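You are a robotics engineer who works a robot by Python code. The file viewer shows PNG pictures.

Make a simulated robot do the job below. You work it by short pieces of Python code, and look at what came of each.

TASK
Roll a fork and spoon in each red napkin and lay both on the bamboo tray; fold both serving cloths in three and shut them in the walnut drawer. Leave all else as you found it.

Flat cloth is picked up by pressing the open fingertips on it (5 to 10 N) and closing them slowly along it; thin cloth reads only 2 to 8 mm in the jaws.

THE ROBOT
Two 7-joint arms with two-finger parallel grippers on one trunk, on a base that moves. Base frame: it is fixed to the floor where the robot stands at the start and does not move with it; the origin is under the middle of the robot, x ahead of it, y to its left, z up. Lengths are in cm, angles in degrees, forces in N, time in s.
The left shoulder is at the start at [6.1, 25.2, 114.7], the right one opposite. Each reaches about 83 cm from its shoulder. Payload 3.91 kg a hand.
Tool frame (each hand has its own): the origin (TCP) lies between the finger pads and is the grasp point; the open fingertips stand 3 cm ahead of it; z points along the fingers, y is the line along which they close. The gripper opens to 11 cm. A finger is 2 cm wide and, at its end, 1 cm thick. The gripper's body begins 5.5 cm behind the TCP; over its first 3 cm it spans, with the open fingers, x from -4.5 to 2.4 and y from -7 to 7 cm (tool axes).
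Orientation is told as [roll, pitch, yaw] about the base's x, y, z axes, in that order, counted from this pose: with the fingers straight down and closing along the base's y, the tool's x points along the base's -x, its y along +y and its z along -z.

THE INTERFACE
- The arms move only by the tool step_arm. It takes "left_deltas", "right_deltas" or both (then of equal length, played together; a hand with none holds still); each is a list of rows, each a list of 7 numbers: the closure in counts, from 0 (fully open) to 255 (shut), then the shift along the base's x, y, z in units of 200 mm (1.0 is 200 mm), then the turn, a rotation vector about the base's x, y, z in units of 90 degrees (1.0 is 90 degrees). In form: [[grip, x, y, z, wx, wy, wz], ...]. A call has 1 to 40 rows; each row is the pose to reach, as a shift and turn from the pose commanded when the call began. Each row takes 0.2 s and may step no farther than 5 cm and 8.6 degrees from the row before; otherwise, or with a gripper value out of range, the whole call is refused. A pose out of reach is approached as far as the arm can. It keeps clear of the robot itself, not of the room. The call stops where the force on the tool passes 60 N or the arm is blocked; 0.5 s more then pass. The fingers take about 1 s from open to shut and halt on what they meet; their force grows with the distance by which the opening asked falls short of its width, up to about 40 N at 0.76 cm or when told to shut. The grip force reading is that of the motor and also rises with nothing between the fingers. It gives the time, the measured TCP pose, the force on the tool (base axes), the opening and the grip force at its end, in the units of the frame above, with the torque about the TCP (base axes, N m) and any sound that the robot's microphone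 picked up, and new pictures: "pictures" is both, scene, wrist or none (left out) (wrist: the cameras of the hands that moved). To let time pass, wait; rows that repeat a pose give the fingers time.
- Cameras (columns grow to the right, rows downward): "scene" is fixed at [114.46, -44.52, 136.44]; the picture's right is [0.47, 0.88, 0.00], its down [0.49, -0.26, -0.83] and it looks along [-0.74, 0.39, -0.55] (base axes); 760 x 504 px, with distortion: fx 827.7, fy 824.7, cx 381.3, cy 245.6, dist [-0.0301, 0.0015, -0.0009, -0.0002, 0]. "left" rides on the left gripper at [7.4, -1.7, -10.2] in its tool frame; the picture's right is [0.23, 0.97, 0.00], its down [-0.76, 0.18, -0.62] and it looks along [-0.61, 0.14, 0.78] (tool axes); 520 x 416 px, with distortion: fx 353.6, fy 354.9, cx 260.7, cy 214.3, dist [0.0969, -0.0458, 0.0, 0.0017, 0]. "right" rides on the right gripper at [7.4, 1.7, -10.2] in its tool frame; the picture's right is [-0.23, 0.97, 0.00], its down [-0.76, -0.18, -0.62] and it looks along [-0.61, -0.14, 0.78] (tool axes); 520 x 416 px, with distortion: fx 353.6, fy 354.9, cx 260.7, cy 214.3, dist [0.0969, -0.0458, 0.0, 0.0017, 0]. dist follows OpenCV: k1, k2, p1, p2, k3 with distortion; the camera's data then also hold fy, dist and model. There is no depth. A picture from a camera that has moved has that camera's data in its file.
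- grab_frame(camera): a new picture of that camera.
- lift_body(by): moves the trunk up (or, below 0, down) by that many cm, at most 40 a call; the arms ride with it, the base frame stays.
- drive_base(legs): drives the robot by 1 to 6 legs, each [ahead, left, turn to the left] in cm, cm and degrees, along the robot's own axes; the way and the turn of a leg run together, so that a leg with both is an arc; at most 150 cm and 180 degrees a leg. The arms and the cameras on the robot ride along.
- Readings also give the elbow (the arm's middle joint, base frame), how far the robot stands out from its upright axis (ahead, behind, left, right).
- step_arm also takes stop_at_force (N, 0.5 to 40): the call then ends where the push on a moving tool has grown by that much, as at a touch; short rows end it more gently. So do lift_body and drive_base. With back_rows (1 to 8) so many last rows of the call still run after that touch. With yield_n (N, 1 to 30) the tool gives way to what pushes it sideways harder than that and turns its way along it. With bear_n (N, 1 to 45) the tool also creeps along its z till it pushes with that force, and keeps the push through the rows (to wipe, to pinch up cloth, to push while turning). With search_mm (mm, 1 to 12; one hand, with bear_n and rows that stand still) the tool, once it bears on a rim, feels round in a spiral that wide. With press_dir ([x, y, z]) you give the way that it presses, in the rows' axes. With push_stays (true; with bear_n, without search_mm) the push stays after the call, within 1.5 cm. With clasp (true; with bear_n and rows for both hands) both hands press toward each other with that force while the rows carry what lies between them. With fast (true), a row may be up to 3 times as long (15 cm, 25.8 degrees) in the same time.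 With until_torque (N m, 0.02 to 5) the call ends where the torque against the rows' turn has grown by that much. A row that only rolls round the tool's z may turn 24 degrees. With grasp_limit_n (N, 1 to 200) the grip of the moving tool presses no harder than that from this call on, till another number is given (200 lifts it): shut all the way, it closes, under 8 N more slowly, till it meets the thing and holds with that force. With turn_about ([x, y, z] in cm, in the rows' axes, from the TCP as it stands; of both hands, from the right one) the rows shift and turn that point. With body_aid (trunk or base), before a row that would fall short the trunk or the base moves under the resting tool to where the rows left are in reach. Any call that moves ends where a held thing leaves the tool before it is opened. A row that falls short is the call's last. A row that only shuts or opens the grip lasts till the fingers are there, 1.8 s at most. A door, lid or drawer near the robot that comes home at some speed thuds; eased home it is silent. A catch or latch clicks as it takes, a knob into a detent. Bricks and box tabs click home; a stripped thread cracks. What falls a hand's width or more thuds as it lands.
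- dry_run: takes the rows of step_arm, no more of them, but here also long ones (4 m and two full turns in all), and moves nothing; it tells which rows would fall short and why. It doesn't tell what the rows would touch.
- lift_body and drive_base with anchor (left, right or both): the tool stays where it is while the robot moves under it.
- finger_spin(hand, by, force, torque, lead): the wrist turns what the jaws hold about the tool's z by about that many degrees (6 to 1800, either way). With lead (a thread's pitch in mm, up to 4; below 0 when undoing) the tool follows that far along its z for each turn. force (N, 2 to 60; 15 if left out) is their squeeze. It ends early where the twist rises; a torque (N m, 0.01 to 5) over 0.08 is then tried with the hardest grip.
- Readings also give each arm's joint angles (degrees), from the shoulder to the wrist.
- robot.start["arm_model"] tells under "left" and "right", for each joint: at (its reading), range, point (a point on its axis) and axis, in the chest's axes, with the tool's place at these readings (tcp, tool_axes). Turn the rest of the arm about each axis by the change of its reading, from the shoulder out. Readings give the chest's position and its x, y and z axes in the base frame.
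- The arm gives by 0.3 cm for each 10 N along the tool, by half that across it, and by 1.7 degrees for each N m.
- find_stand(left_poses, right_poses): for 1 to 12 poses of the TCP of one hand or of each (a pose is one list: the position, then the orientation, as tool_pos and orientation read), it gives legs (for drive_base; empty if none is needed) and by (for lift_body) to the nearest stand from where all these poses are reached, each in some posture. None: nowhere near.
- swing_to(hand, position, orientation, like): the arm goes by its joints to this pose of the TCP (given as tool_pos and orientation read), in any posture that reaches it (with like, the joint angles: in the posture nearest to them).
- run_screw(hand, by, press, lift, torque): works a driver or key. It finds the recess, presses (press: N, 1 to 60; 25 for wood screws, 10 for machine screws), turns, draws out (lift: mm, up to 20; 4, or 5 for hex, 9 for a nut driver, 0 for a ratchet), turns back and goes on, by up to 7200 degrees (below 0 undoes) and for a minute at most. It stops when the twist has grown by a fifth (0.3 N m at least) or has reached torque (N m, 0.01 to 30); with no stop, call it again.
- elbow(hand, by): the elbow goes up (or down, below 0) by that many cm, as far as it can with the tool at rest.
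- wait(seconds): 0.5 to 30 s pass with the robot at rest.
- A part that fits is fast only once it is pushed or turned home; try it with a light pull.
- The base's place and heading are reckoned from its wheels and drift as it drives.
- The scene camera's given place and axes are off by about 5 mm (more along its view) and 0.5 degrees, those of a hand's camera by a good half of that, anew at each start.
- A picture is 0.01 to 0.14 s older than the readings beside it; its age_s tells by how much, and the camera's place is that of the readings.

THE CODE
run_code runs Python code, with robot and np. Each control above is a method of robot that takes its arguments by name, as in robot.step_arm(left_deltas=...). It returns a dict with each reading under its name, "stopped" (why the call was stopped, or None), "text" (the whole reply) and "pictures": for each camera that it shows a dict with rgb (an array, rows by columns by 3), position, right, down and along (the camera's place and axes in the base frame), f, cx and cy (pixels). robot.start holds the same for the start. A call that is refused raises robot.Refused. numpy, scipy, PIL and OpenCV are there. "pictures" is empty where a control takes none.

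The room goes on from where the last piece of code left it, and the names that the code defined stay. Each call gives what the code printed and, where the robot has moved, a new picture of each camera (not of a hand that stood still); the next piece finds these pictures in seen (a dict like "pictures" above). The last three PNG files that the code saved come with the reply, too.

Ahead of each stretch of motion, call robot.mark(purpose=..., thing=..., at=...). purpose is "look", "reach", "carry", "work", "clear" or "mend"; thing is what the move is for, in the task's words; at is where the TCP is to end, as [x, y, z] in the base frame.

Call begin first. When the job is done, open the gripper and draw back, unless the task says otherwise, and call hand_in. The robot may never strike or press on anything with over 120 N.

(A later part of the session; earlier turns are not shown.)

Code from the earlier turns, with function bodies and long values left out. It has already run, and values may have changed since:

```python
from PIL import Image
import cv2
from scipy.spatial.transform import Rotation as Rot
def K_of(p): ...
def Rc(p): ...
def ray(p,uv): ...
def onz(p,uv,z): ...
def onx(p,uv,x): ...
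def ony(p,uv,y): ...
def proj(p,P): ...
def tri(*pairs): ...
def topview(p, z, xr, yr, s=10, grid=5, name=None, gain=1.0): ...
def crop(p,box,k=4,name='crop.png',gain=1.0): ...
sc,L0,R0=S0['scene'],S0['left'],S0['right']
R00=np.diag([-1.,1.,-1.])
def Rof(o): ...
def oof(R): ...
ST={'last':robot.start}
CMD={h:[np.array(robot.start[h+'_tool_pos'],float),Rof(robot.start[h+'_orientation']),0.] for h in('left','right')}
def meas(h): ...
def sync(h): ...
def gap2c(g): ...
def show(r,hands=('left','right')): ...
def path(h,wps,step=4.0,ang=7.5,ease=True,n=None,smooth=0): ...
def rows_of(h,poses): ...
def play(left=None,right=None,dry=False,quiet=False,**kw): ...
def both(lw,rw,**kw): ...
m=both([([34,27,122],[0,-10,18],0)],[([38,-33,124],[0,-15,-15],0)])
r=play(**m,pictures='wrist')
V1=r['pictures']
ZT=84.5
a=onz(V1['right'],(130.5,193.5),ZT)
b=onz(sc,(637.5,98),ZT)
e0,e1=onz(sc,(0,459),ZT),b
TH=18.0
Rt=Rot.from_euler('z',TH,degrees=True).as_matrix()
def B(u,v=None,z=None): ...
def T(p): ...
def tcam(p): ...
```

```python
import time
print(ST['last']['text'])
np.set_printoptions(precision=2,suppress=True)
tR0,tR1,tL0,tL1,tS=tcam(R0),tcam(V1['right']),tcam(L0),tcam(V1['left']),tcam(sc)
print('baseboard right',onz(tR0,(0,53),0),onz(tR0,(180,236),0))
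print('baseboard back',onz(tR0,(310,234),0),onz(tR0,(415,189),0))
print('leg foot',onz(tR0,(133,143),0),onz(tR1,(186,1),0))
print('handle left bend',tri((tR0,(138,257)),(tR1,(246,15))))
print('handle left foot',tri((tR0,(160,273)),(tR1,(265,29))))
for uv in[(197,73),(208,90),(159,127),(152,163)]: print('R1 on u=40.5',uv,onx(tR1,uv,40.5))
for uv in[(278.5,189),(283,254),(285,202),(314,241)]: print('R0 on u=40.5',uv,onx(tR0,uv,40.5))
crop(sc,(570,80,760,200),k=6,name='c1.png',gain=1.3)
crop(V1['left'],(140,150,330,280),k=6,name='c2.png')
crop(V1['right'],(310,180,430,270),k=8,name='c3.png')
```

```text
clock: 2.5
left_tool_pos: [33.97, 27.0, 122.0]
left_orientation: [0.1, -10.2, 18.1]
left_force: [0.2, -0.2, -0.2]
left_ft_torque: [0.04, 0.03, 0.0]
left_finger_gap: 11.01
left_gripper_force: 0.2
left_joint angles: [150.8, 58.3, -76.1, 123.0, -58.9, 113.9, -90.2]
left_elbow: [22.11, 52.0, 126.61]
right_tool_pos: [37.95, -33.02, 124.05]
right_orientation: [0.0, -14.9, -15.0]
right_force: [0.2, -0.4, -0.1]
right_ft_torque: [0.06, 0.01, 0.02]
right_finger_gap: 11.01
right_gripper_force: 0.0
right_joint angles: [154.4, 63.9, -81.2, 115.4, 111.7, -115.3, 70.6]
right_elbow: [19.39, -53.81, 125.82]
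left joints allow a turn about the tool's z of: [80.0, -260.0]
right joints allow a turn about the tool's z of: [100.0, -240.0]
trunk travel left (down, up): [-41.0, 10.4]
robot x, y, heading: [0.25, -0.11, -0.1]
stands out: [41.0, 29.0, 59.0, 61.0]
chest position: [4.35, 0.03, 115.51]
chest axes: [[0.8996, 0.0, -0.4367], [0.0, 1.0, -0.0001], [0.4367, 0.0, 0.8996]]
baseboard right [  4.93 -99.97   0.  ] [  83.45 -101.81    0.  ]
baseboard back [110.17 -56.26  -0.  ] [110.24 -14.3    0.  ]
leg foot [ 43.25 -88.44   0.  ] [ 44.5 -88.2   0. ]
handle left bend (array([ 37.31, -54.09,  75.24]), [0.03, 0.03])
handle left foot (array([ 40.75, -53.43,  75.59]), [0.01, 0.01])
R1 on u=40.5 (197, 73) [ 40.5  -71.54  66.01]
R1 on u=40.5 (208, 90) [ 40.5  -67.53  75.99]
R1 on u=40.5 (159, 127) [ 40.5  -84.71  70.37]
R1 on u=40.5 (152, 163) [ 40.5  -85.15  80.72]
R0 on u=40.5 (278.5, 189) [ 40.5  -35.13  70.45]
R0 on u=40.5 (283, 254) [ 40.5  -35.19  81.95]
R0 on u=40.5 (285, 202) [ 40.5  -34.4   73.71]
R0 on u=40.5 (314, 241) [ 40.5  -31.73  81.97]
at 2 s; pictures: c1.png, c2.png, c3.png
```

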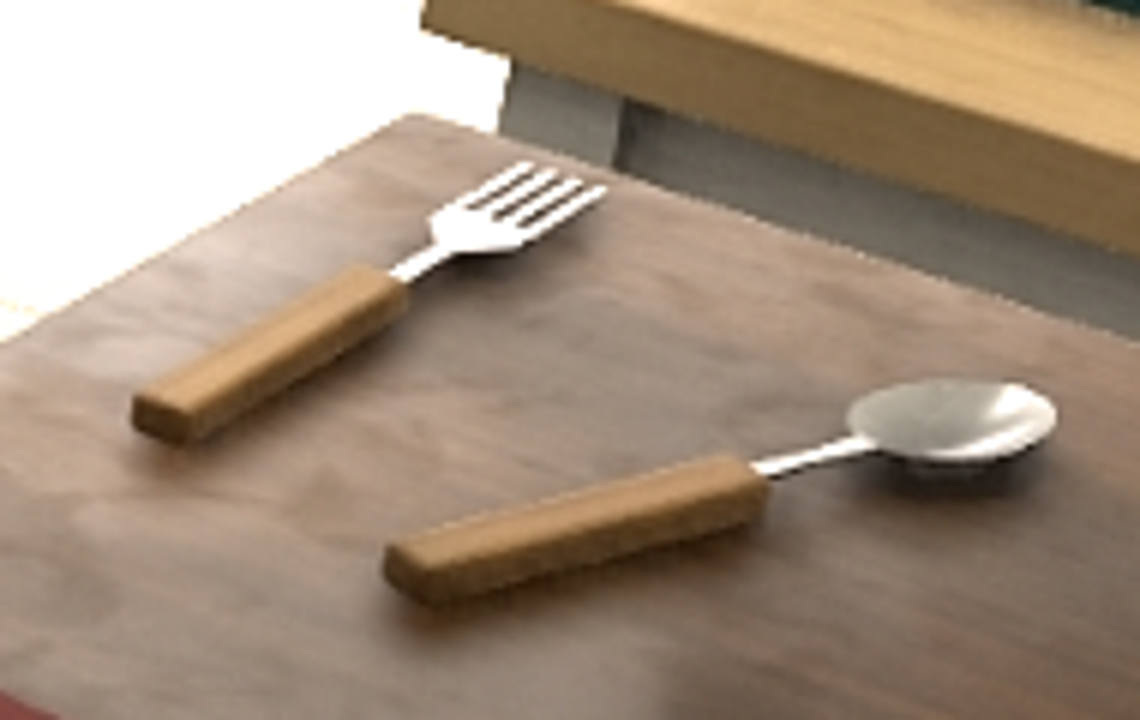

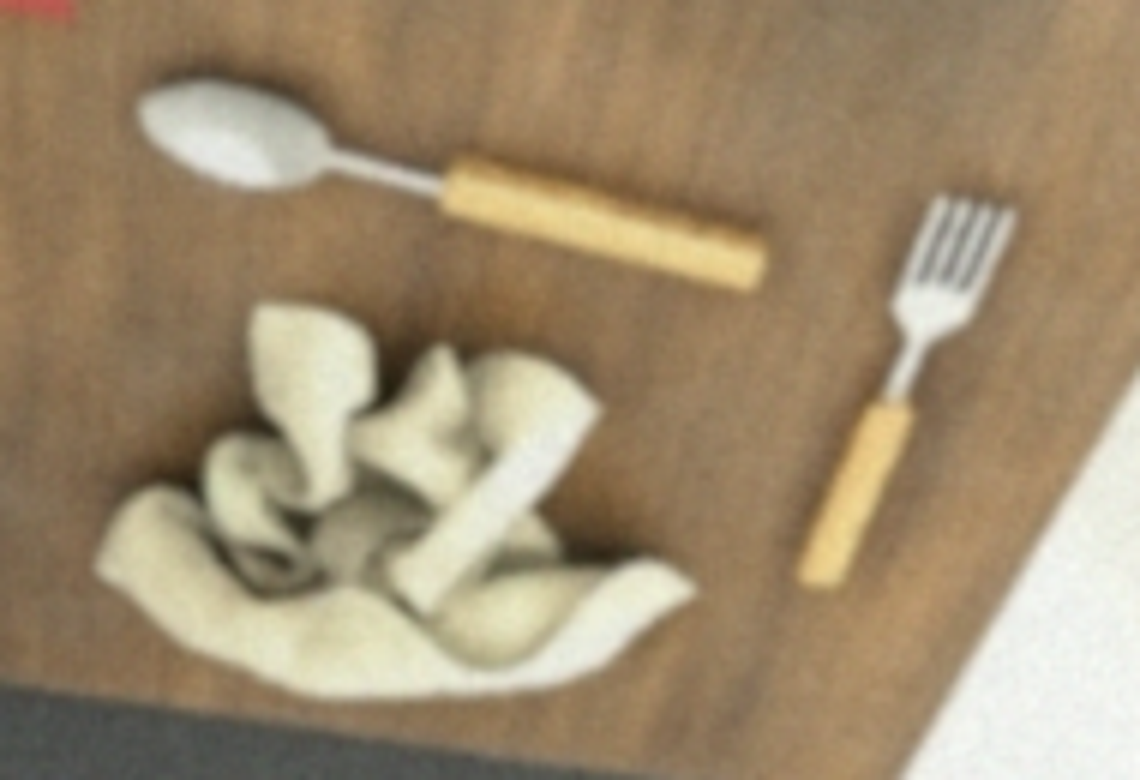

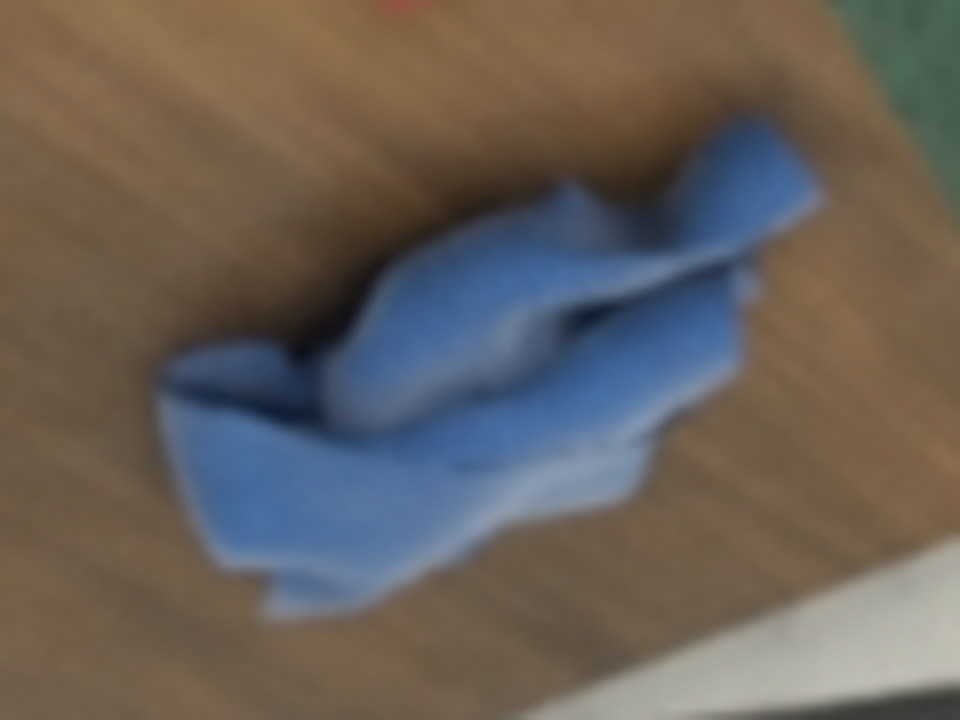

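```python
from scipy.optimize import least_squares
def sym(uvR,uvL):
    f=lambda q:np.concatenate([proj(sc,[q[0],-q[1],q[2]])[0]-uvR,proj(sc,[q[0],q[1],q[2]])[0]-uvL])
    s=least_squares(f,[0,10,70]); return s.x,s.cost
print('torso bottom corners',sym((200,125),(375,88)))
print('thigh plate top',sym((226,183),(340,155)))
print('thigh plate bottom',sym((243,252),(357,220)))
def P(u,v,z,yaw=0,pitch=0,roll=0):
    R=Rt@Rot.from_euler('xyz',[roll,pitch,yaw],degrees=True).as_matrix()@R00
    return B(u,v,z),R
def pl(p,R): return [float(x) for x in p]+[float(x) for x in oof(R)]
lp=[pl(*P(46.3,22,87.8,yaw=-90)),pl(*P(56,19,87.8,yaw=-110)),pl(*P(50,-13,88,yaw=-90))]
print(robot.find_stand(left_poses=lp)['text'])
lp=[pl(*P(76,16,87.8,yaw=-90)),pl(*P(84,29,87.8,yaw=0)),pl(*P(50,-46,88,yaw=-90))]
print(robot.find_stand(left_poses=lp)['text'])
```

```text
torso bottom corners (array([-0.84, 15.12, 81.65]), np.float64(0.07981120052579653))
thigh plate top (array([-6.01, 10.69, 67.73]), np.float64(0.1348004650503457))
thigh plate bottom (array([ 0.07, 10.88, 57.28]), np.float64(0.11060991420642037))
legs: []
by: 0.0
legs: [[22.5, -7.5, 0.0], [0.0, 0.0, -15.0]]
by: -10.0
at 2 s; pictures: scene
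```

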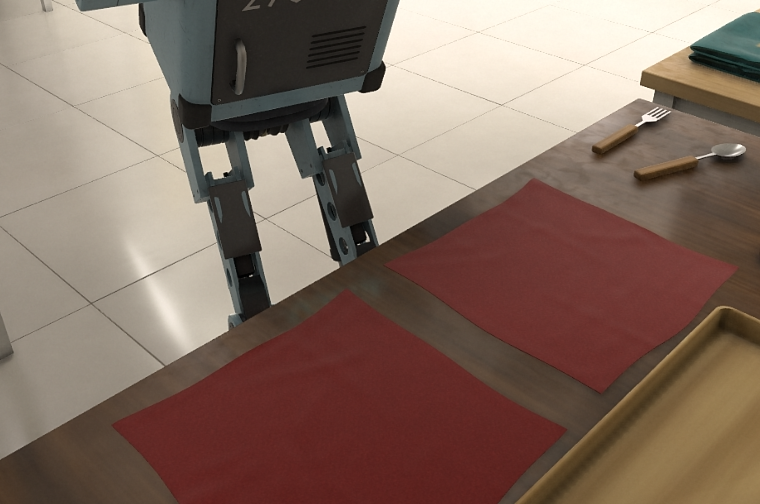

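```python
AM=robot.start['arm_model']
def fk(h,q):
    m=AM[h]; R=np.eye(3); t=np.zeros(3); pts=[]
    for i in range(7):
        a=np.array(m['axis'][i]); a=a/np.linalg.norm(a); c=np.array(m['point'][i]); pts.append(R@c+t)
        th=np.radians(q[i]-m['at'][i]); Kx=np.array([[0,-a[2],a[1]],[a[2],0,-a[0]],[-a[1],a[0],0]])
        Ri=np.eye(3)+np.sin(th)*Kx+(1-np.cos(th))*Kx@Kx
        t=t+R@(c-Ri@c); R=R@Ri
    return R@np.array(m['tcp'])+t,R@np.array(m['tool_axes']).T,pts
def chest_now():
    r=ST['last']; return np.array(r['chest position']),np.array(r['chest axes']).T
cp,cR=chest_now()
for h in('left','right'):
    p,R,pts=fk(h,ST['last'][h+'_joint angles']); print(cp+cR@p,oof(cR@R),cp+cR@pts[3],cp+cR@pts[5])
CH0=(np.array([4.1,0,115.55]),np.array([[0.9,0,-0.436],[0,1,0],[0.436,0,0.9]]).T)
def chest_at(u,v,hd=0,ch=None):
    ch=ch or CH0
    Rz=Rt@Rot.from_euler('z',hd,degrees=True).as_matrix(); return B(u,v,0)+Rz@ch[0],Rz@ch[1]
QN={'left':np.array([100,35,-70,90,-70,70,-60.]),'right':np.array([100,35,-70,90,100,-70,60.])}
def ik(h,p,R,chest,q0=None,w=0.004):
    cp,cR=chest; pc=cR.T@(p-cp); Rc_=cR.T@R
    lo,hi=np.array(AM[h]['range']).T; lo=lo+2; hi=hi-2
    q0=np.clip(QN[h] if q0 is None else q0,lo+.1,hi-.1)
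    def f(q):
        pp,RR,_=fk(h,q); return np.concatenate([pp-pc,0.3*np.degrees(Rot.from_matrix(RR@Rc_.T).as_rotvec()),w*(q-q0)])
    s=least_squares(f,q0,bounds=(lo,hi),max_nfev=60)
    e=f(s.x); pts=fk(h,s.x)[2]
    return s.x.round(0),round(float(np.linalg.norm(e[:6])),1),T(cp+cR@pts[3]).round(0)
for st in[(22,-22),(22,-10)]:
    ch=chest_at(*st); print('stand',st)
    for nm,h,ps in[('fork1','left',P(46.3,22,87.8,90)),('spoon1','left',P(56,19,87.8,70)),('spoon2','left',P(76,17,87.8,90)),('fork2','left',P(84,29,87.8,0)),('fork2','left',P(84,29,87.8,180)),
        ('A place','left',P(54,-13,88,90)),('B place','left',P(54,-46,88,90)),('B place','left',P(54,-42,88,-90)),
        ('A nl','left',P(46,1.5,87.5,90)),('A nr','right',P(46,-23,87.5,-90)),('A fl','left',P(70,1.5,87.5,90)),('A fr','right',P(70,-23,87.5,-90)),
        ('B nl','left',P(46,-32,87.5,90)),('B nr','right',P(46,-56.5,87.5,-90)),('B fl','left',P(70,-32,87.5,90)),('B fr','right',P(70,-56.5,87.5,-90)),
        ('tray','left',P(92,-27,92,90)),('tray','right',P(92,-27,92,-90))]:
        print(nm,h,*ik(h,*ps,ch))
```

```text
[ 33.98  27.02 122.02] [  0.09 -10.22  18.03] [ 22.12  52.01 126.65] [ 30.77  25.94 140.72]
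[ 37.93 -33.   124.06] [ -0.05 -14.95 -14.92] [ 19.4  -53.75 125.78] [ 33.2  -31.73 142.42]
stand (22, -22)
fork1 left [  88.  108.  -86.  140. -102.   69.  -55.] 0.0 [ 21.  36. 118.]
spoon1 left [  90.   89.  -80.  129. -100.   78.  -69.] 0.0 [ 31.  36. 114.]
spoon2 left [102.  57. -84.  87. -97.  84. -60.] 0.0 [ 48.  30. 110.]
fork2 left [ 111.   49.  -97.   54.  -90.   76. -170.] 2.3 [ 52.  26. 112.]
fork2 left [107.  43. -87.  40. -92.  83.  -4.] 0.0 [ 54.  24. 111.]
A place left [  98.   31.  -88.  132. -107.   94.   10.] 0.0 [ 57.  18. 105.]
B place left [  99.  -21.  -90.   79. -107.   87.   10.] 2.5 [ 57. -12. 106.]
B place left [ 108.  -21.  -97.   81.  -96.   84. -168.] 0.0 [ 58. -12. 110.]
A nl left [  97.   61.  -92.  142. -100.   88.   -8.] 4.6 [ 46.  31. 108.]
A nr right [  55.   16.  -63.  136.   44. -113.  170.] 5.8 [ 45. -54.  87.]
A fl left [ 101.   48.  -86.  107. -101.   87.  -31.] 0.0 [ 52.  26. 109.]
A fr right [101.  14. -85.  91.  75. -92. 166.] 0.0 [ 60. -52. 106.]
B nl left [ 101.   -8.  -96.  113. -105.   93.   31.] 0.0 [ 59.  -4. 106.]
B nr right [ 89.  91. -85. 142.  80. -77. 141.] 3.2 [ 30. -81. 114.]
B fl left [108.  -5. -95.  71. -96.  84. -13.] 0.0 [ 60.  -3. 110.]
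B fr right [ 96.  61. -78. 105.  79. -87. 133.] 0.0 [ 45. -75. 109.]
tray left [112. -20. -91.  11. -92.  76. -59.] 4.5 [ 58. -11. 113.]
tray right [112. -12. -86.  11.  84. -82. 113.] 2.0 [ 60. -37. 113.]
stand (22, -10)
fork1 left [ 92.  85. -87. 142. -99.  81. -33.] 3.8 [ 33.  48. 112.]
spoon1 left [  93.   71.  -82.  136. -105.   86.  -44.] 0.0 [ 41.  46. 110.]
spoon2 left [104.  46. -86.  92. -98.  85. -44.] 0.0 [ 53.  37. 110.]
fork2 left [ 107.   43.  -89.   61.  -93.   83. -162.] 0.0 [ 54.  36. 111.]
fork2 left [106.  43. -86.  61. -95.  84.  18.] 0.0 [ 54.  36. 110.]
A place left [ 102.    9.  -93.  116. -104.   92.   17.] 0.0 [ 60.  17. 107.]
B place left [  96.  -21.  -90.   77. -112.   68.    8.] 10.7 [ 56.   0. 105.]
B place left [  98.  -21.  -90.   78. -110.   73. -170.] 7.9 [ 56.   0. 105.]
A nl left [  96.   31.  -93.  142. -107.   97.   21.] 1.7 [ 56.  30. 104.]
A nr right [  58.   36.  -57.  142.   62. -113.  170.] 4.3 [ 45. -53.  92.]
A fl left [ 104.   31.  -89.  102. -101.   87.  -19.] 0.0 [ 57.  30. 109.]
A fr right [ 98.  33. -82. 103.  75. -92. 159.] 0.0 [ 56. -51. 106.]
B nl left [  92.  -21.  -90.   92. -113.   94.   21.] 2.1 [ 55.   0. 103.]
B nr right [ 90. 111. -89. 137.  79. -68. 118.] 0.0 [ 20. -67. 119.]
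B fl left [ 104.  -21.  -90.   53. -102.   80.  -16.] 2.8 [ 57.   0. 109.]
B fr right [ 95.  71. -78.  94.  83. -83. 113.] 0.0 [ 41. -66. 110.]
tray left [111. -21. -90.  23. -96.  66. -45.] 8.9 [ 58.   0. 112.]
tray right [112.  -2. -86.  12.  85. -86. 103.] 0.3 [ 61. -31. 113.]
at 2 s; pictures: none, as the robot has not moved
```

```python
def base_now():
    x,y,hd=ST['last']['robot x, y, heading']; return np.array([x,y]),hd
def leg_to(u,v,hd=0):
    p,h=base_now(); th=TH+hd-h; d=B(u,v,0)[:2]-p
    a=np.radians(h+th/2); c,s=np.cos(a),np.sin(a); k=np.sinc(np.radians(th/2)/np.pi)
    return [float((c*d[0]+s*d[1])/k),float((-s*d[0]+c*d[1])/k),float(th)]
def drive(u,v,hd=0,**kw):
    r=robot.drive_base(legs=[leg_to(u,v,hd)],**kw); show(r); sync('left'); sync('right')
    p,h=base_now(); print('base (table axes)',T([p[0],p[1],0]),h-TH,'stands out',r['stands out']); return r
def grab(c): return robot.grab_frame(camera=c)['pictures'][c]
ch=chest_at(16,-10)
for nm,h,ps in[('spoon2','left',P(76,16,87.8,90)),('fork2','left',P(83,29,87.8,0,-15)),('fork2','left',P(83,29,87.8,0,-10)),('A nl','left',P(46,1.5,87.5,90)),('A nr','right',P(46,-23,87.5,90))]:
    print(nm,*ik(h,*ps,ch))
print(leg_to(16,-10))
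t0=time.time()
robot.mark(purpose="reach",thing="spoon",at=[float(x) for x in B(76,16,87.8)])
r=drive(16,-10)
print(time.time()-t0)
V2={c:grab(c) for c in('left','right')}
topview(tcam(V2['left']),ZT,(35,115),(-35,55),s=10,name='t1.png')
topview(tcam(V2['right']),ZT,(35,115),(-100,-10),s=10,name='t2.png')
```

```text
spoon2 [107.  36. -89.  74. -96.  84. -52.] 0.0 [ 50.  32. 110.]
fork2 [ 107.   42.  -89.   60.  -98.   68. -161.] 0.0 [ 48.  35. 111.]
fork2 [ 107.   39.  -89.   53.  -95.   73. -165.] 0.0 [ 49.  34. 111.]
A nl [  95.   36.  -88.  137. -109.   96.   10.] 0.0 [ 49.  32. 104.]
A nr [105.  39. -97. 139.  73. -87.  11.] 0.0 [ 49. -54. 109.]
[17.215438521120543, -7.241292341423064, 18.1]
t 4.6 stopped: None
  left [42.11, 31.61, 122.04] [0.1, -10.2, 35.9] F [0.1, -0.1, 0.0] gap 11.01 gf 0.1 J [150.7, 58.3, -76.1, 122.9, -58.9, 114.0, -90.2]
  right [64.37, -24.28, 124.0] [0.0, -15.0, 2.9] F [0.2, -0.2, -0.2] gap 11.01 gf 0.0 J [154.3, 63.9, -81.2, 115.4, 111.6, -115.2, 70.7]
base (table axes) [16.01 -9.61  0.  ] 0.0 stands out [41.0, 29.0, 59.0, 61.0]
1.0054395198822021
at 5 s; pictures: scene, right, left, t1.png, t2.png
```

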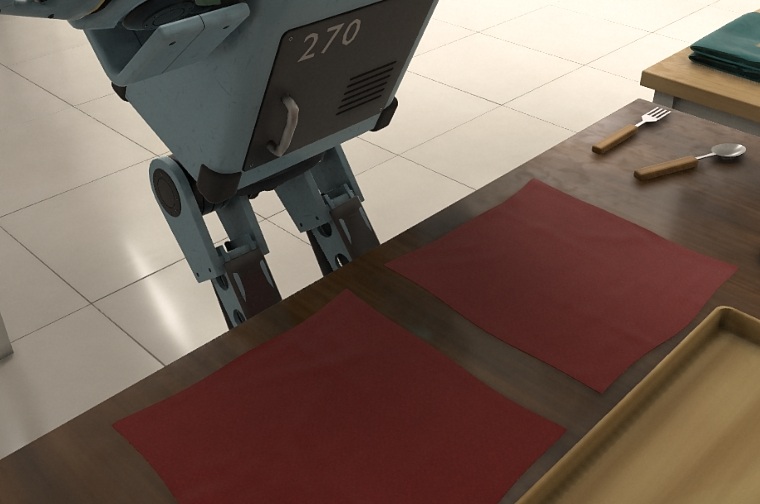

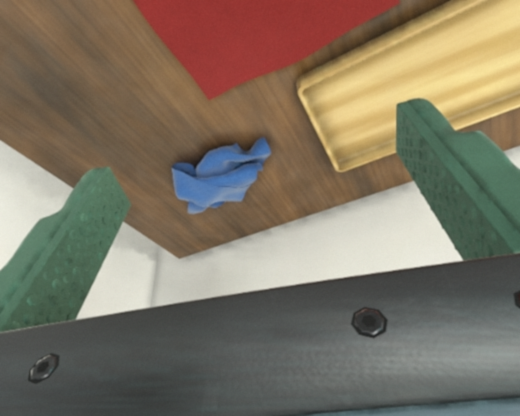

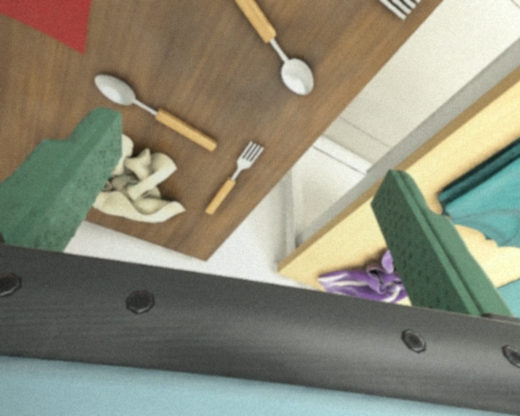

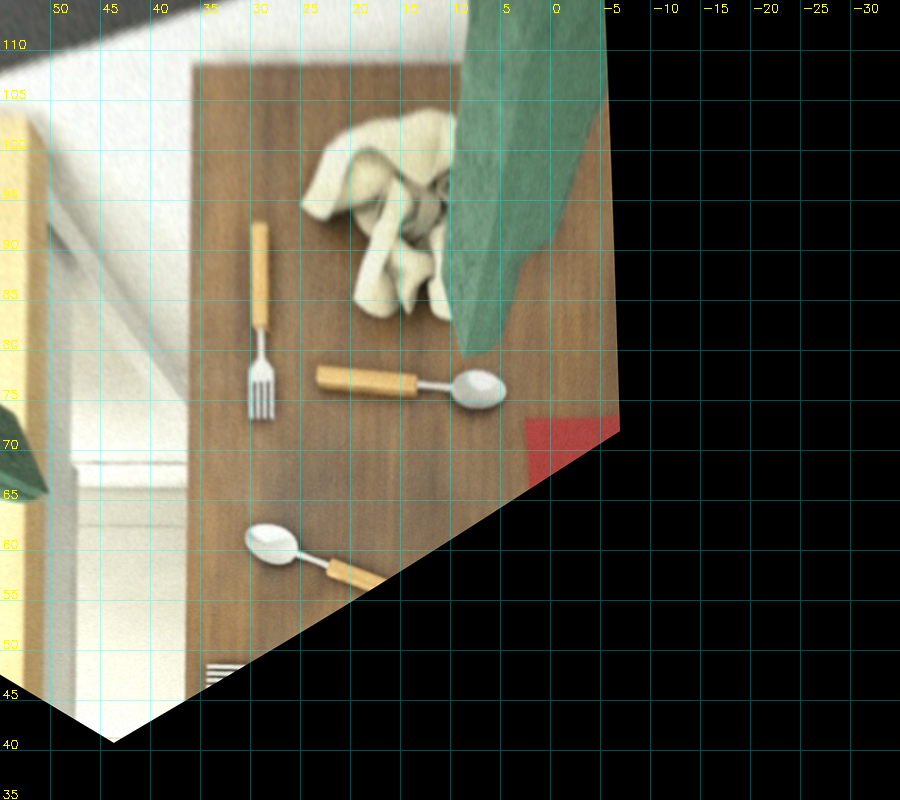

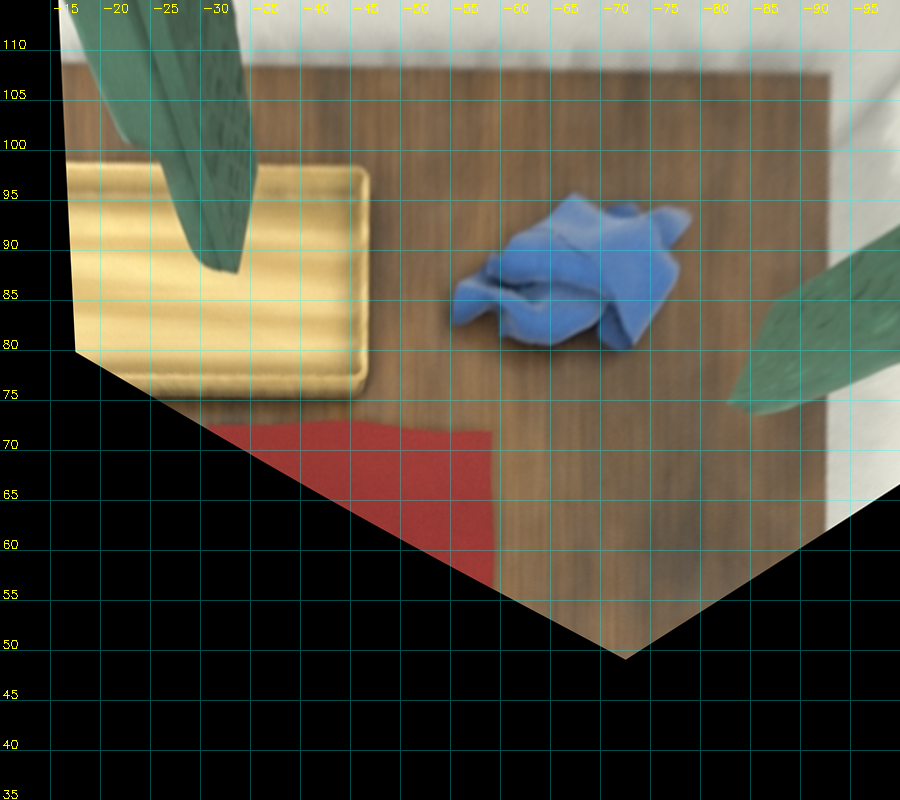

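```python
def W(u,v,z,yaw=0,pitch=0,roll=0,gap=None,g=None):
    p,R=P(u,v,z,yaw,pitch,roll); return (p,R,gap2c(gap) if gap is not None else g)
def tshow(h):
    p,R=meas(h); r=ST['last']
    print(h,'uvz',T(p),'rpy',oof(Rt.T@R),'F',T(r[h+'_force']),'gap',r[h+'_finger_gap'],'elbow',T(r[h+'_elbow']))
robot.mark(purpose="reach",thing="spoon",at=[float(x) for x in B(76.2,15.5,87.8)])
pa=path('left',[W(76.2,15.5,97,86.4,gap=5)])
play(left=pa,dry=True)
r=play(left=pa,pictures='wrist'); tshow('left')
c=r['pictures']['left']; topview(tcam(c),85.7,(60,95),(0,40),s=25,name='t1.png',grid=2)
```

```text
12 rows: every row is in reach
t 7.6 stopped: None
  left [67.75, 38.33, 96.98] [0.1, 0.1, 104.5] F [-0.1, -0.2, 0.3] gap 4.9 gf 0.0 J [120.8, 36.3, -96.2, 75.5, -85.1, 87.9, -54.5]
  > left joints allow a turn about the tool's z of: [110.0, -230.0]
left uvz [76.28 15.52 96.98] rpy [ 0.1  0.1 86.5] F [-0.16 -0.16  0.3 ] gap 4.9 elbow [ 50.64  32.55 116.9 ]
at 8 s; pictures: scene, left, t1.png
```

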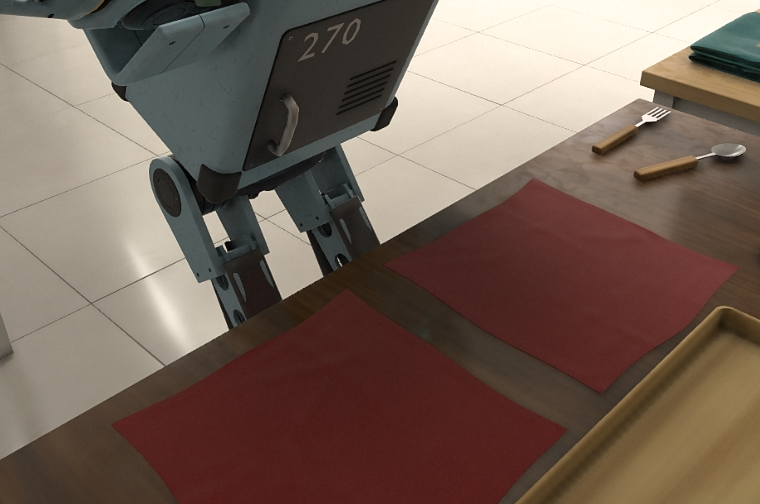

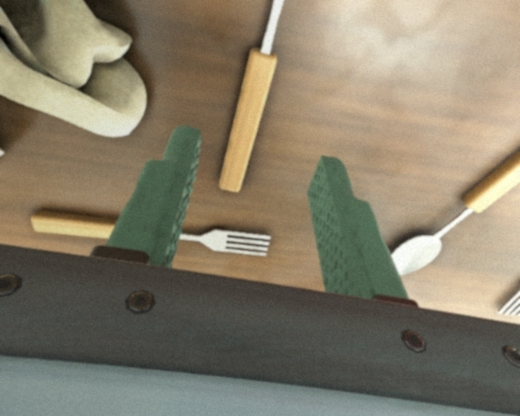

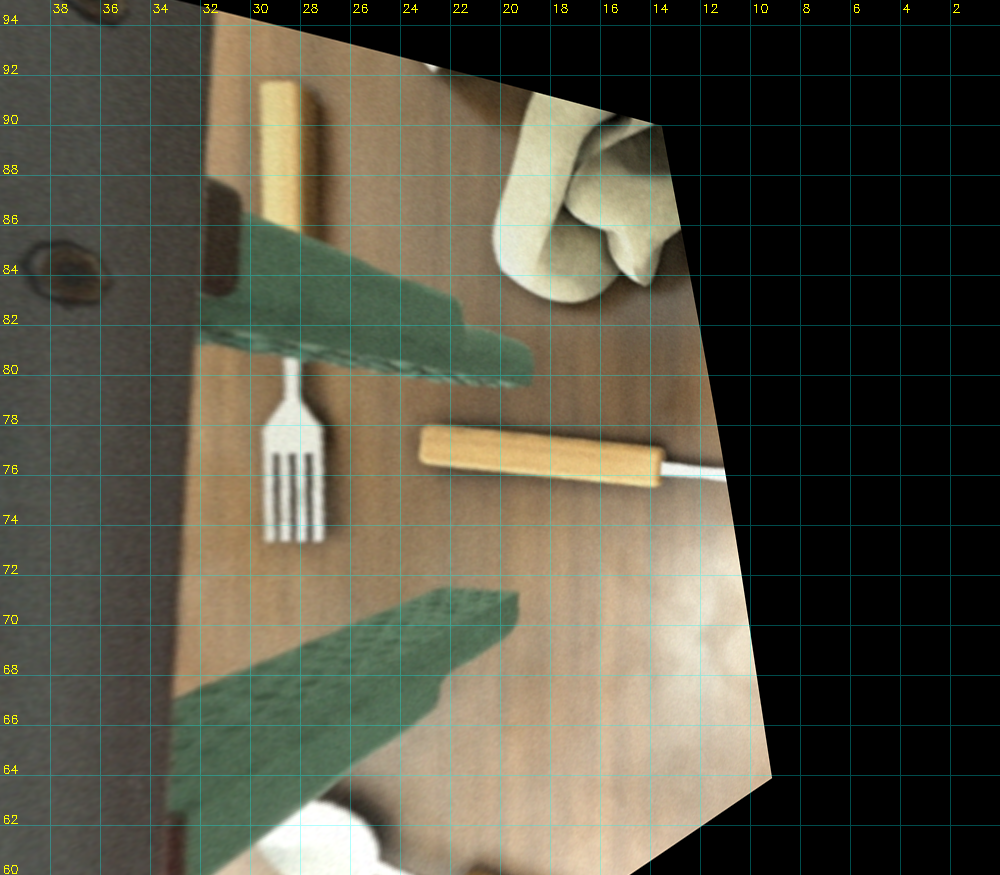

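```python
r=play(left=path('left',[W(76.5,16,89.0,84.7,gap=4.5)]),quiet=True)
r=play(left=path('left',[W(76.5,16,86.8,84.7)],step=0.3,ease=False),stop_at_force=3.5); tshow('left')
```

```text
t 11.3 stopped: stopped in row 8 (left hand): the force on the tool changed by as much as was asked; the commanded pose now lies on the row's line, as far along as the tool got
  left [67.92, 38.87, 87.28] [0.1, 0.1, 102.9] F [-0.4, 0.1, 0.7] gap 4.61 gf 0.0 J [111.6, 35.1, -98.1, 72.2, -89.9, 79.0, -57.7]
  > left joints allow a turn about the tool's z of: [110.0, -230.0]
  > stopped in row 8 (left hand): the force on the tool changed by as much as was asked; the commanded pose now lies on the row's line, as far along as the tool got
left uvz [76.61 15.98 87.28] rpy [ 0.1  0.1 84.9] F [-0.35  0.22  0.7 ] gap 4.61 elbow [ 50.85  31.93 112.22]
at 11 s; pictures: scene, left
```

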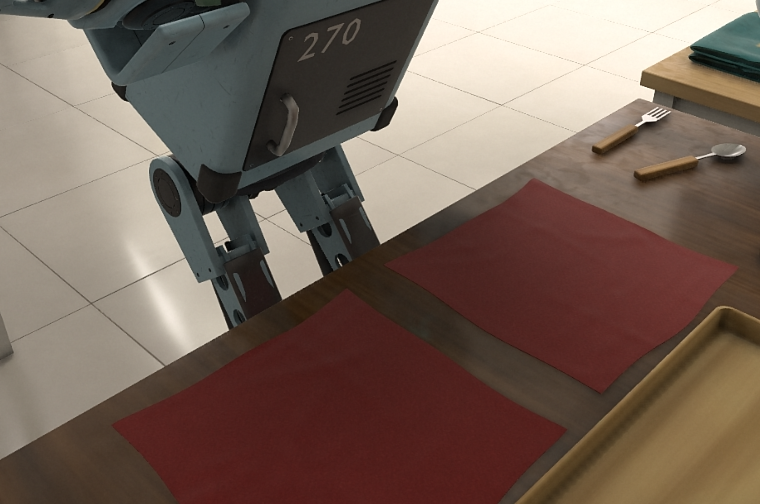

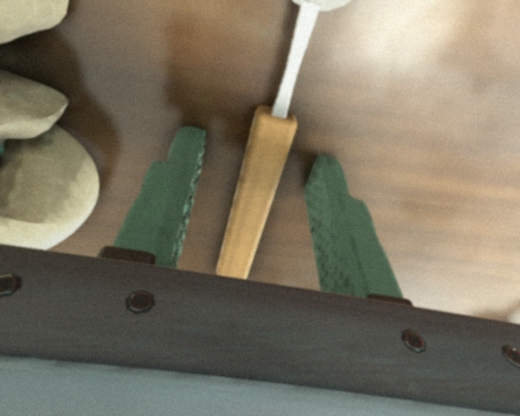

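```python
def hold(h,g,n=1,dz=0):
    p,R,_=CMD[h]; return [(p+np.array([0,0,dz]),R,g)]*n
r=play(left=hold('left',255,2,dz=0.15)); 
robot.mark(purpose="carry",thing="spoon",at=[float(x) for x in B(54,-8.65,87.7)])
t0=time.time()
r=play(left=path('left',[W(76,15.5,94,85),W(55,-7.5,94,90),W(54,-8.65,90.0,90)],smooth=0.8),pictures='both'); tshow('left'); print(time.time()-t0)
c=r['pictures']['left']; topview(tcam(c),84.4,(40,75),(-25,10),s=25,name='t1.png',grid=2)
```

```text
t 11.8 stopped: None
  left [67.94, 38.86, 87.38] [0.1, 0.1, 102.9] F [-0.1, -0.1, 0.2] gap 1.49 gf 39.8 J [111.7, 35.2, -98.0, 72.3, -89.9, 79.1, -57.7]
  > left joints allow a turn about the tool's z of: [110.0, -230.0]
t 14.8 stopped: None
  left [53.96, 8.44, 89.98] [0.1, 0.1, 107.7] F [-0.2, 0.0, -0.2] gap 1.47 gf 39.8 J [114.7, 16.6, -98.8, 113.2, -94.7, 81.9, 6.9]
  > left joints allow a turn about the tool's z of: [180.0, -170.0]
left uvz [53.93 -8.65 89.98] rpy [ 0.1  0.1 89.7] F [-0.19  0.06 -0.2 ] gap 1.47 elbow [ 54.72  21.85 113.49]
2.2442214488983154
at 15 s; pictures: scene, left, t1.png
```

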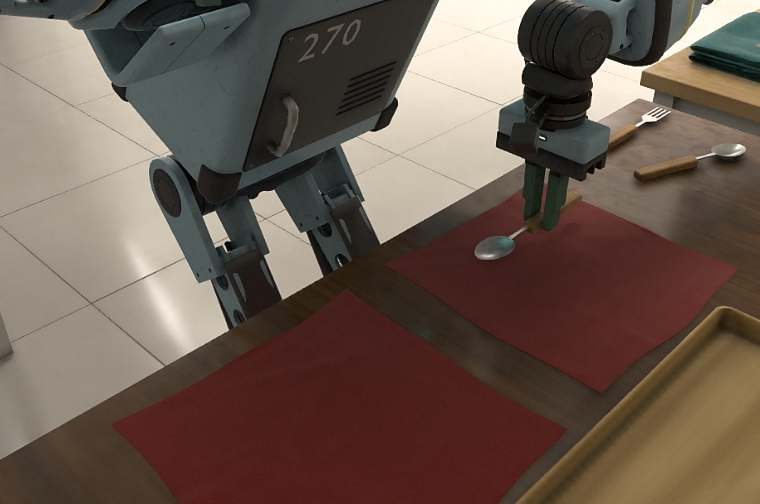

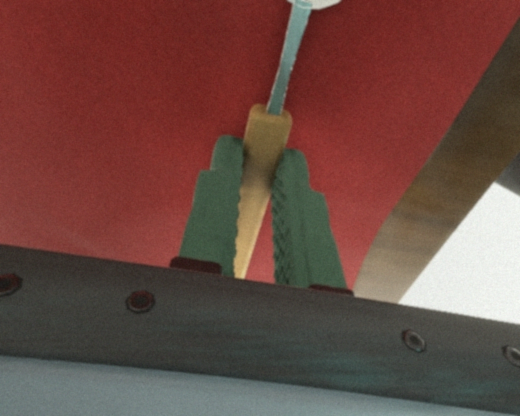

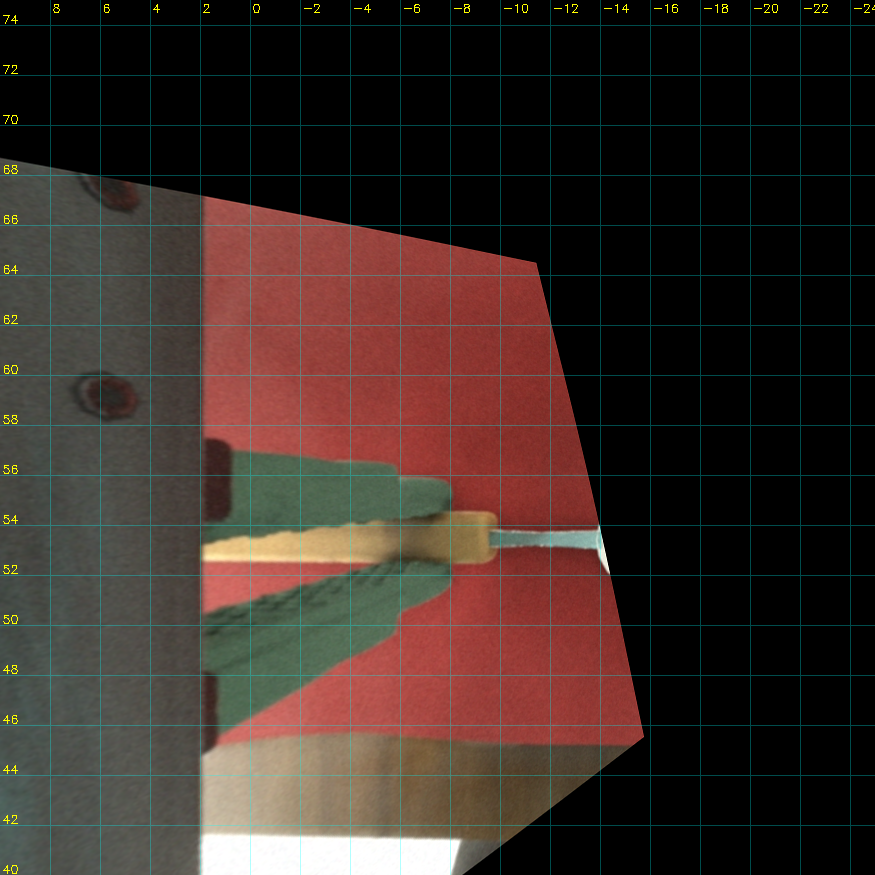

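```python
p,R=meas('left'); cL=r['pictures']['left']; cS=r['pictures']['scene']
for uv in[(273,112),(298,8)]:
    X=onz(cL,uv,p[2]-2.45); print('neck in tool frame',R.T@(X-p))
im=cS['rgb'].copy(); k=8; x0,y0=465,175
big=cv2.resize(im[y0:y0+95,x0:x0+130],None,fx=k,fy=k,interpolation=cv2.INTER_CUBIC); big=np.clip(big*1.6,0,255).astype(np.uint8)
for q in[(2.4,0,2.45),(-7.2,0,2.0),(11.5,0,2.2),(1,0.75,3),(1,1.75,3),(1,-0.75,3),(1,-1.75,3),(-1,-1.75,3)]:
    uv=proj(cS,p+R@np.array(q))[0]; cv2.circle(big,(int((uv[0]-x0+.5)*k),int((uv[1]-y0+.5)*k)),4,(0,255,255),-1)
Image.fromarray(big).save('c1.png')
```

```text
neck in tool frame [2.22 0.02 2.45]
neck in tool frame [ 5.55 -0.05  2.46]
at 15 s; pictures: c1.png
```

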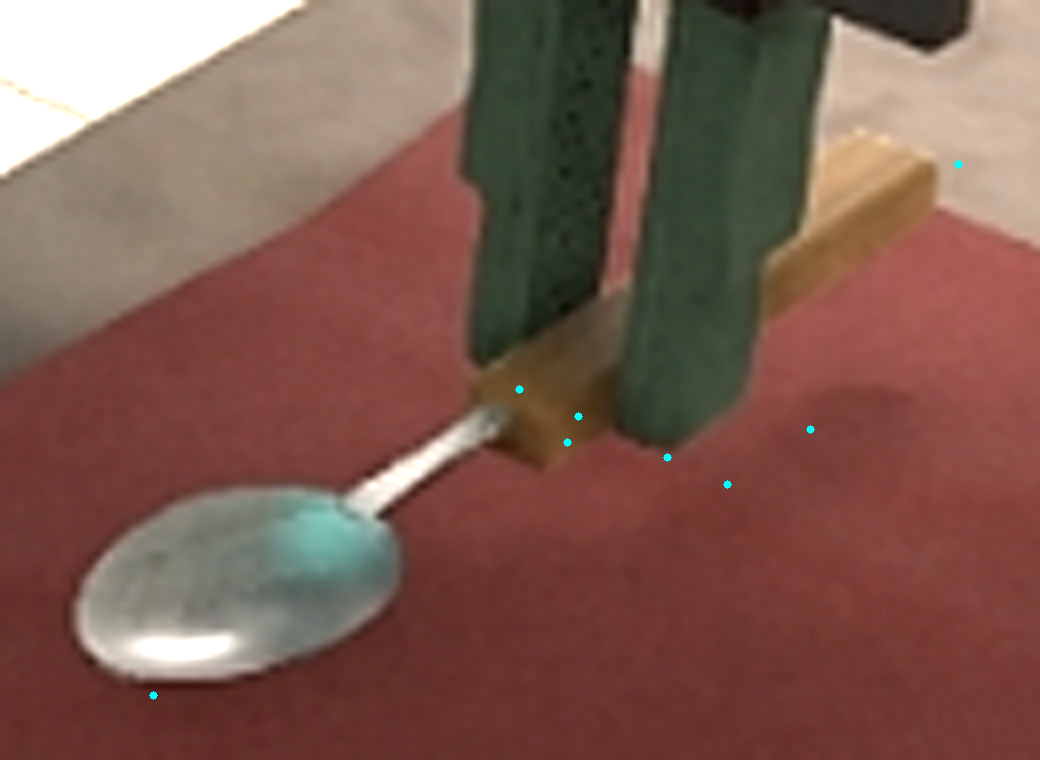

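```python
SOFF=np.array([1.05,-0.1,0.0])
def tscene(c=None):
    q=tcam(c or grab('scene')); q['position']=q['position']+SOFF; return q
ZT=84.3
r=play(left=path('left',[W(54.8,-8.65,88.3,90.2)]),quiet=True)
r=play(left=path('left',[W(54.8,-8.65,87.2,90.2)],step=0.25,ease=False),stop_at_force=2.5); tshow('left')
```

```text
t 17.7 stopped: stopped in row 5 (left hand): the force on the tool changed by as much as was asked; the commanded pose now lies on the row's line, as far along as the tool got
  left [54.73, 8.65, 87.39] [0.0, -0.1, 108.0] F [-0.3, 0.4, 0.8] gap 1.47 gf 39.8 J [112.2, 16.2, -100.8, 110.7, -97.6, 80.3, 5.7]
  > left joints allow a turn about the tool's z of: [170.0, -180.0]
  > stopped in row 5 (left hand): the force on the tool changed by as much as was asked; the commanded pose now lies on the row's line, as far along as the tool got
left uvz [54.72 -8.69 87.39] rpy [ 0.  -0.1 90. ] F [-0.16  0.47  0.8 ] gap 1.47 elbow [ 54.77  21.64 112.  ]
at 18 s; pictures: scene, left
```

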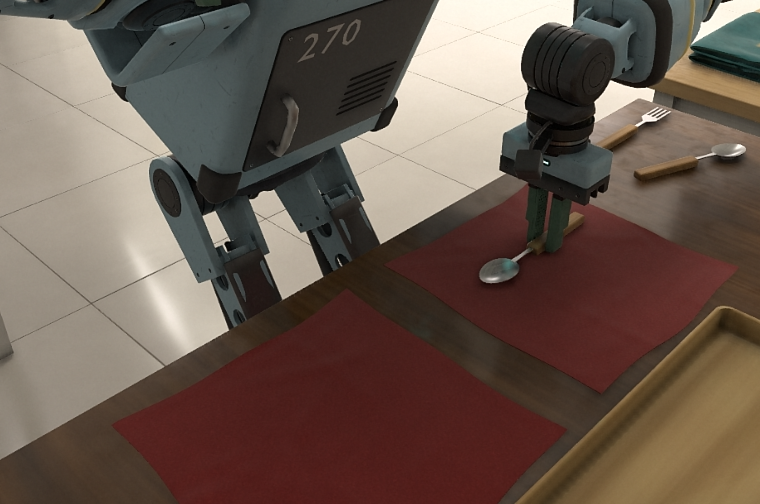

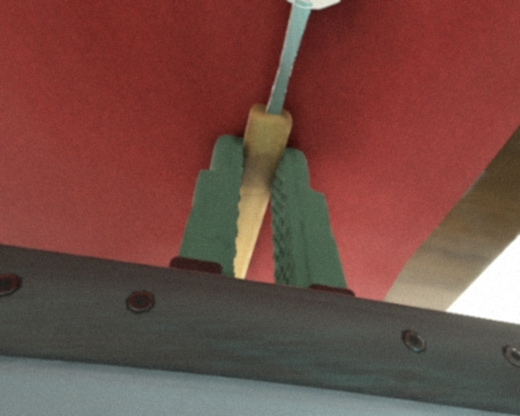

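```python
robot.mark(purpose="clear",thing="spoon",at=[float(x) for x in B(54.8,-8.65,93)])
r=play(left=hold('left',gap2c(2.6),1,dz=0.05),quiet=True)
robot.mark(purpose="reach",thing="fork",at=[float(x) for x in B(84.05,28.65,87.5)])
pa=path('left',[W(55,-8.4,93,90,gap=2.8),W(70,12,97,45,-5,gap=4),W(83.2,28.65,93.5,2,-10,gap=4.5)],smooth=0.8)
d=play(left=pa,dry=True)
if 'every row' in d['text']:
    r=play(left=pa,pictures='wrist'); tshow('left')
    c=r['pictures']['left']; topview(tcam(c),85.4,(70,100),(15,40),s=25,name='t1.png',grid=2)
```

```text
16 rows: every row is in reach
t 21.8 stopped: None
  left [70.29, 52.98, 93.4] [0.1, -9.9, 20.0] F [0.2, -0.1, 0.3] gap 4.46 gf 0.1 J [115.5, 39.4, -94.9, 55.4, -90.5, 76.4, -161.5]
  > left joints allow a turn about the tool's z of: [10.0, -330.0]
left uvz [83.22 28.67 93.4 ] rpy [ 0.1 -9.9  2. ] F [ 0.16 -0.16  0.3 ] gap 4.46 elbow [ 49.67  34.12 114.29]
at 22 s; pictures: scene, left, t1.png
```

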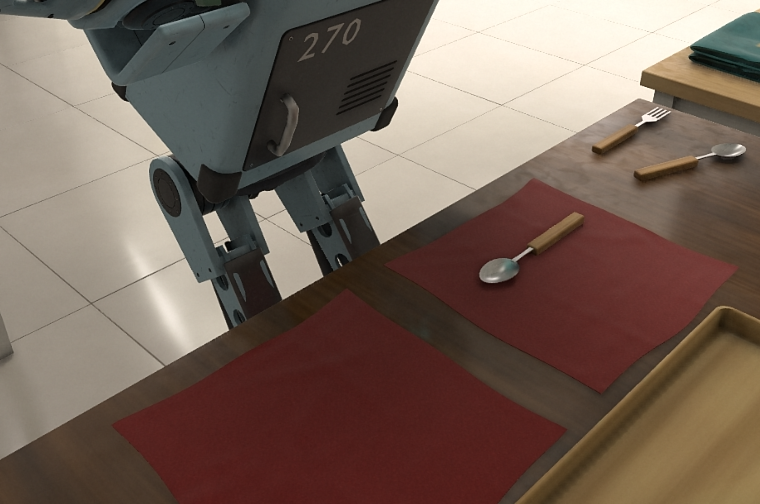

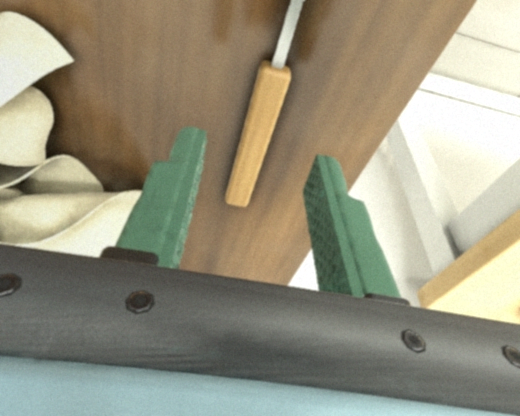

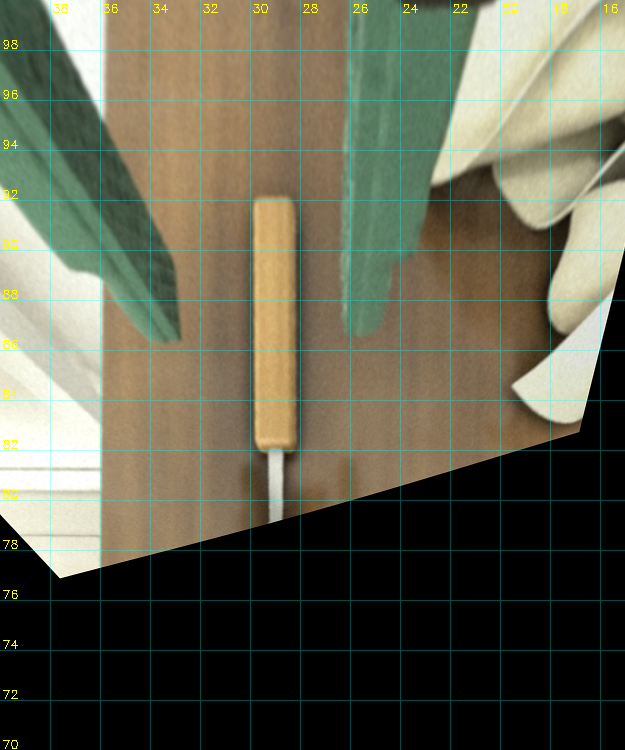

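```python
pa=path('left',[W(84.35,29.0,87.55,0.5,-10)],step=2.5)
r=play(left=pa+[(pa[-1][0],pa[-1][1],255)]*2); tshow('left')
robot.mark(purpose="carry",thing="fork",at=[float(x) for x in B(54.75,-9.15,88.7)])
r=play(left=path('left',[W(83,28.5,94,2,-10),W(68,9,96,45,-10),W(55,-8.5,94,90,-10),W(54.78,-9.15,90.5,90.1,-10)],smooth=0.8),pictures='both'); tshow('left')
c=r['pictures']['left']; topview(tcam(c),85.5,(45,65),(-20,5),s=35,name='t1.png',grid=1)
```

```text
t 24.1 stopped: None
  left [71.3, 53.67, 87.51] [0.0, -9.8, 18.5] F [0.0, 0.0, 0.4] gap 1.47 gf 40.0 J [109.4, 35.1, -94.4, 46.0, -90.3, 70.9, -167.8]
  > left joints allow a turn about the tool's z of: [0.0, -340.0]
left uvz [84.4  29.01 87.51] rpy [ 0.  -9.8  0.5] F [0.  0.  0.4] gap 1.47 elbow [ 50.84  31.84 111.19]
t 27.9 stopped: None
  left [54.88, 8.28, 90.43] [0.0, -9.6, 108.0] F [-0.3, -0.1, -0.2] gap 1.47 gf 39.6 J [115.2, 10.3, -98.5, 106.6, -92.1, 91.4, 6.7]
  > left joints allow a turn about the tool's z of: [170.0, -170.0]
left uvz [54.75 -9.08 90.43] rpy [ 0.  -9.6 90. ] F [-0.32 -0.   -0.2 ] gap 1.47 elbow [ 55.37  18.28 113.71]
at 28 s; pictures: scene, left, t1.png
```

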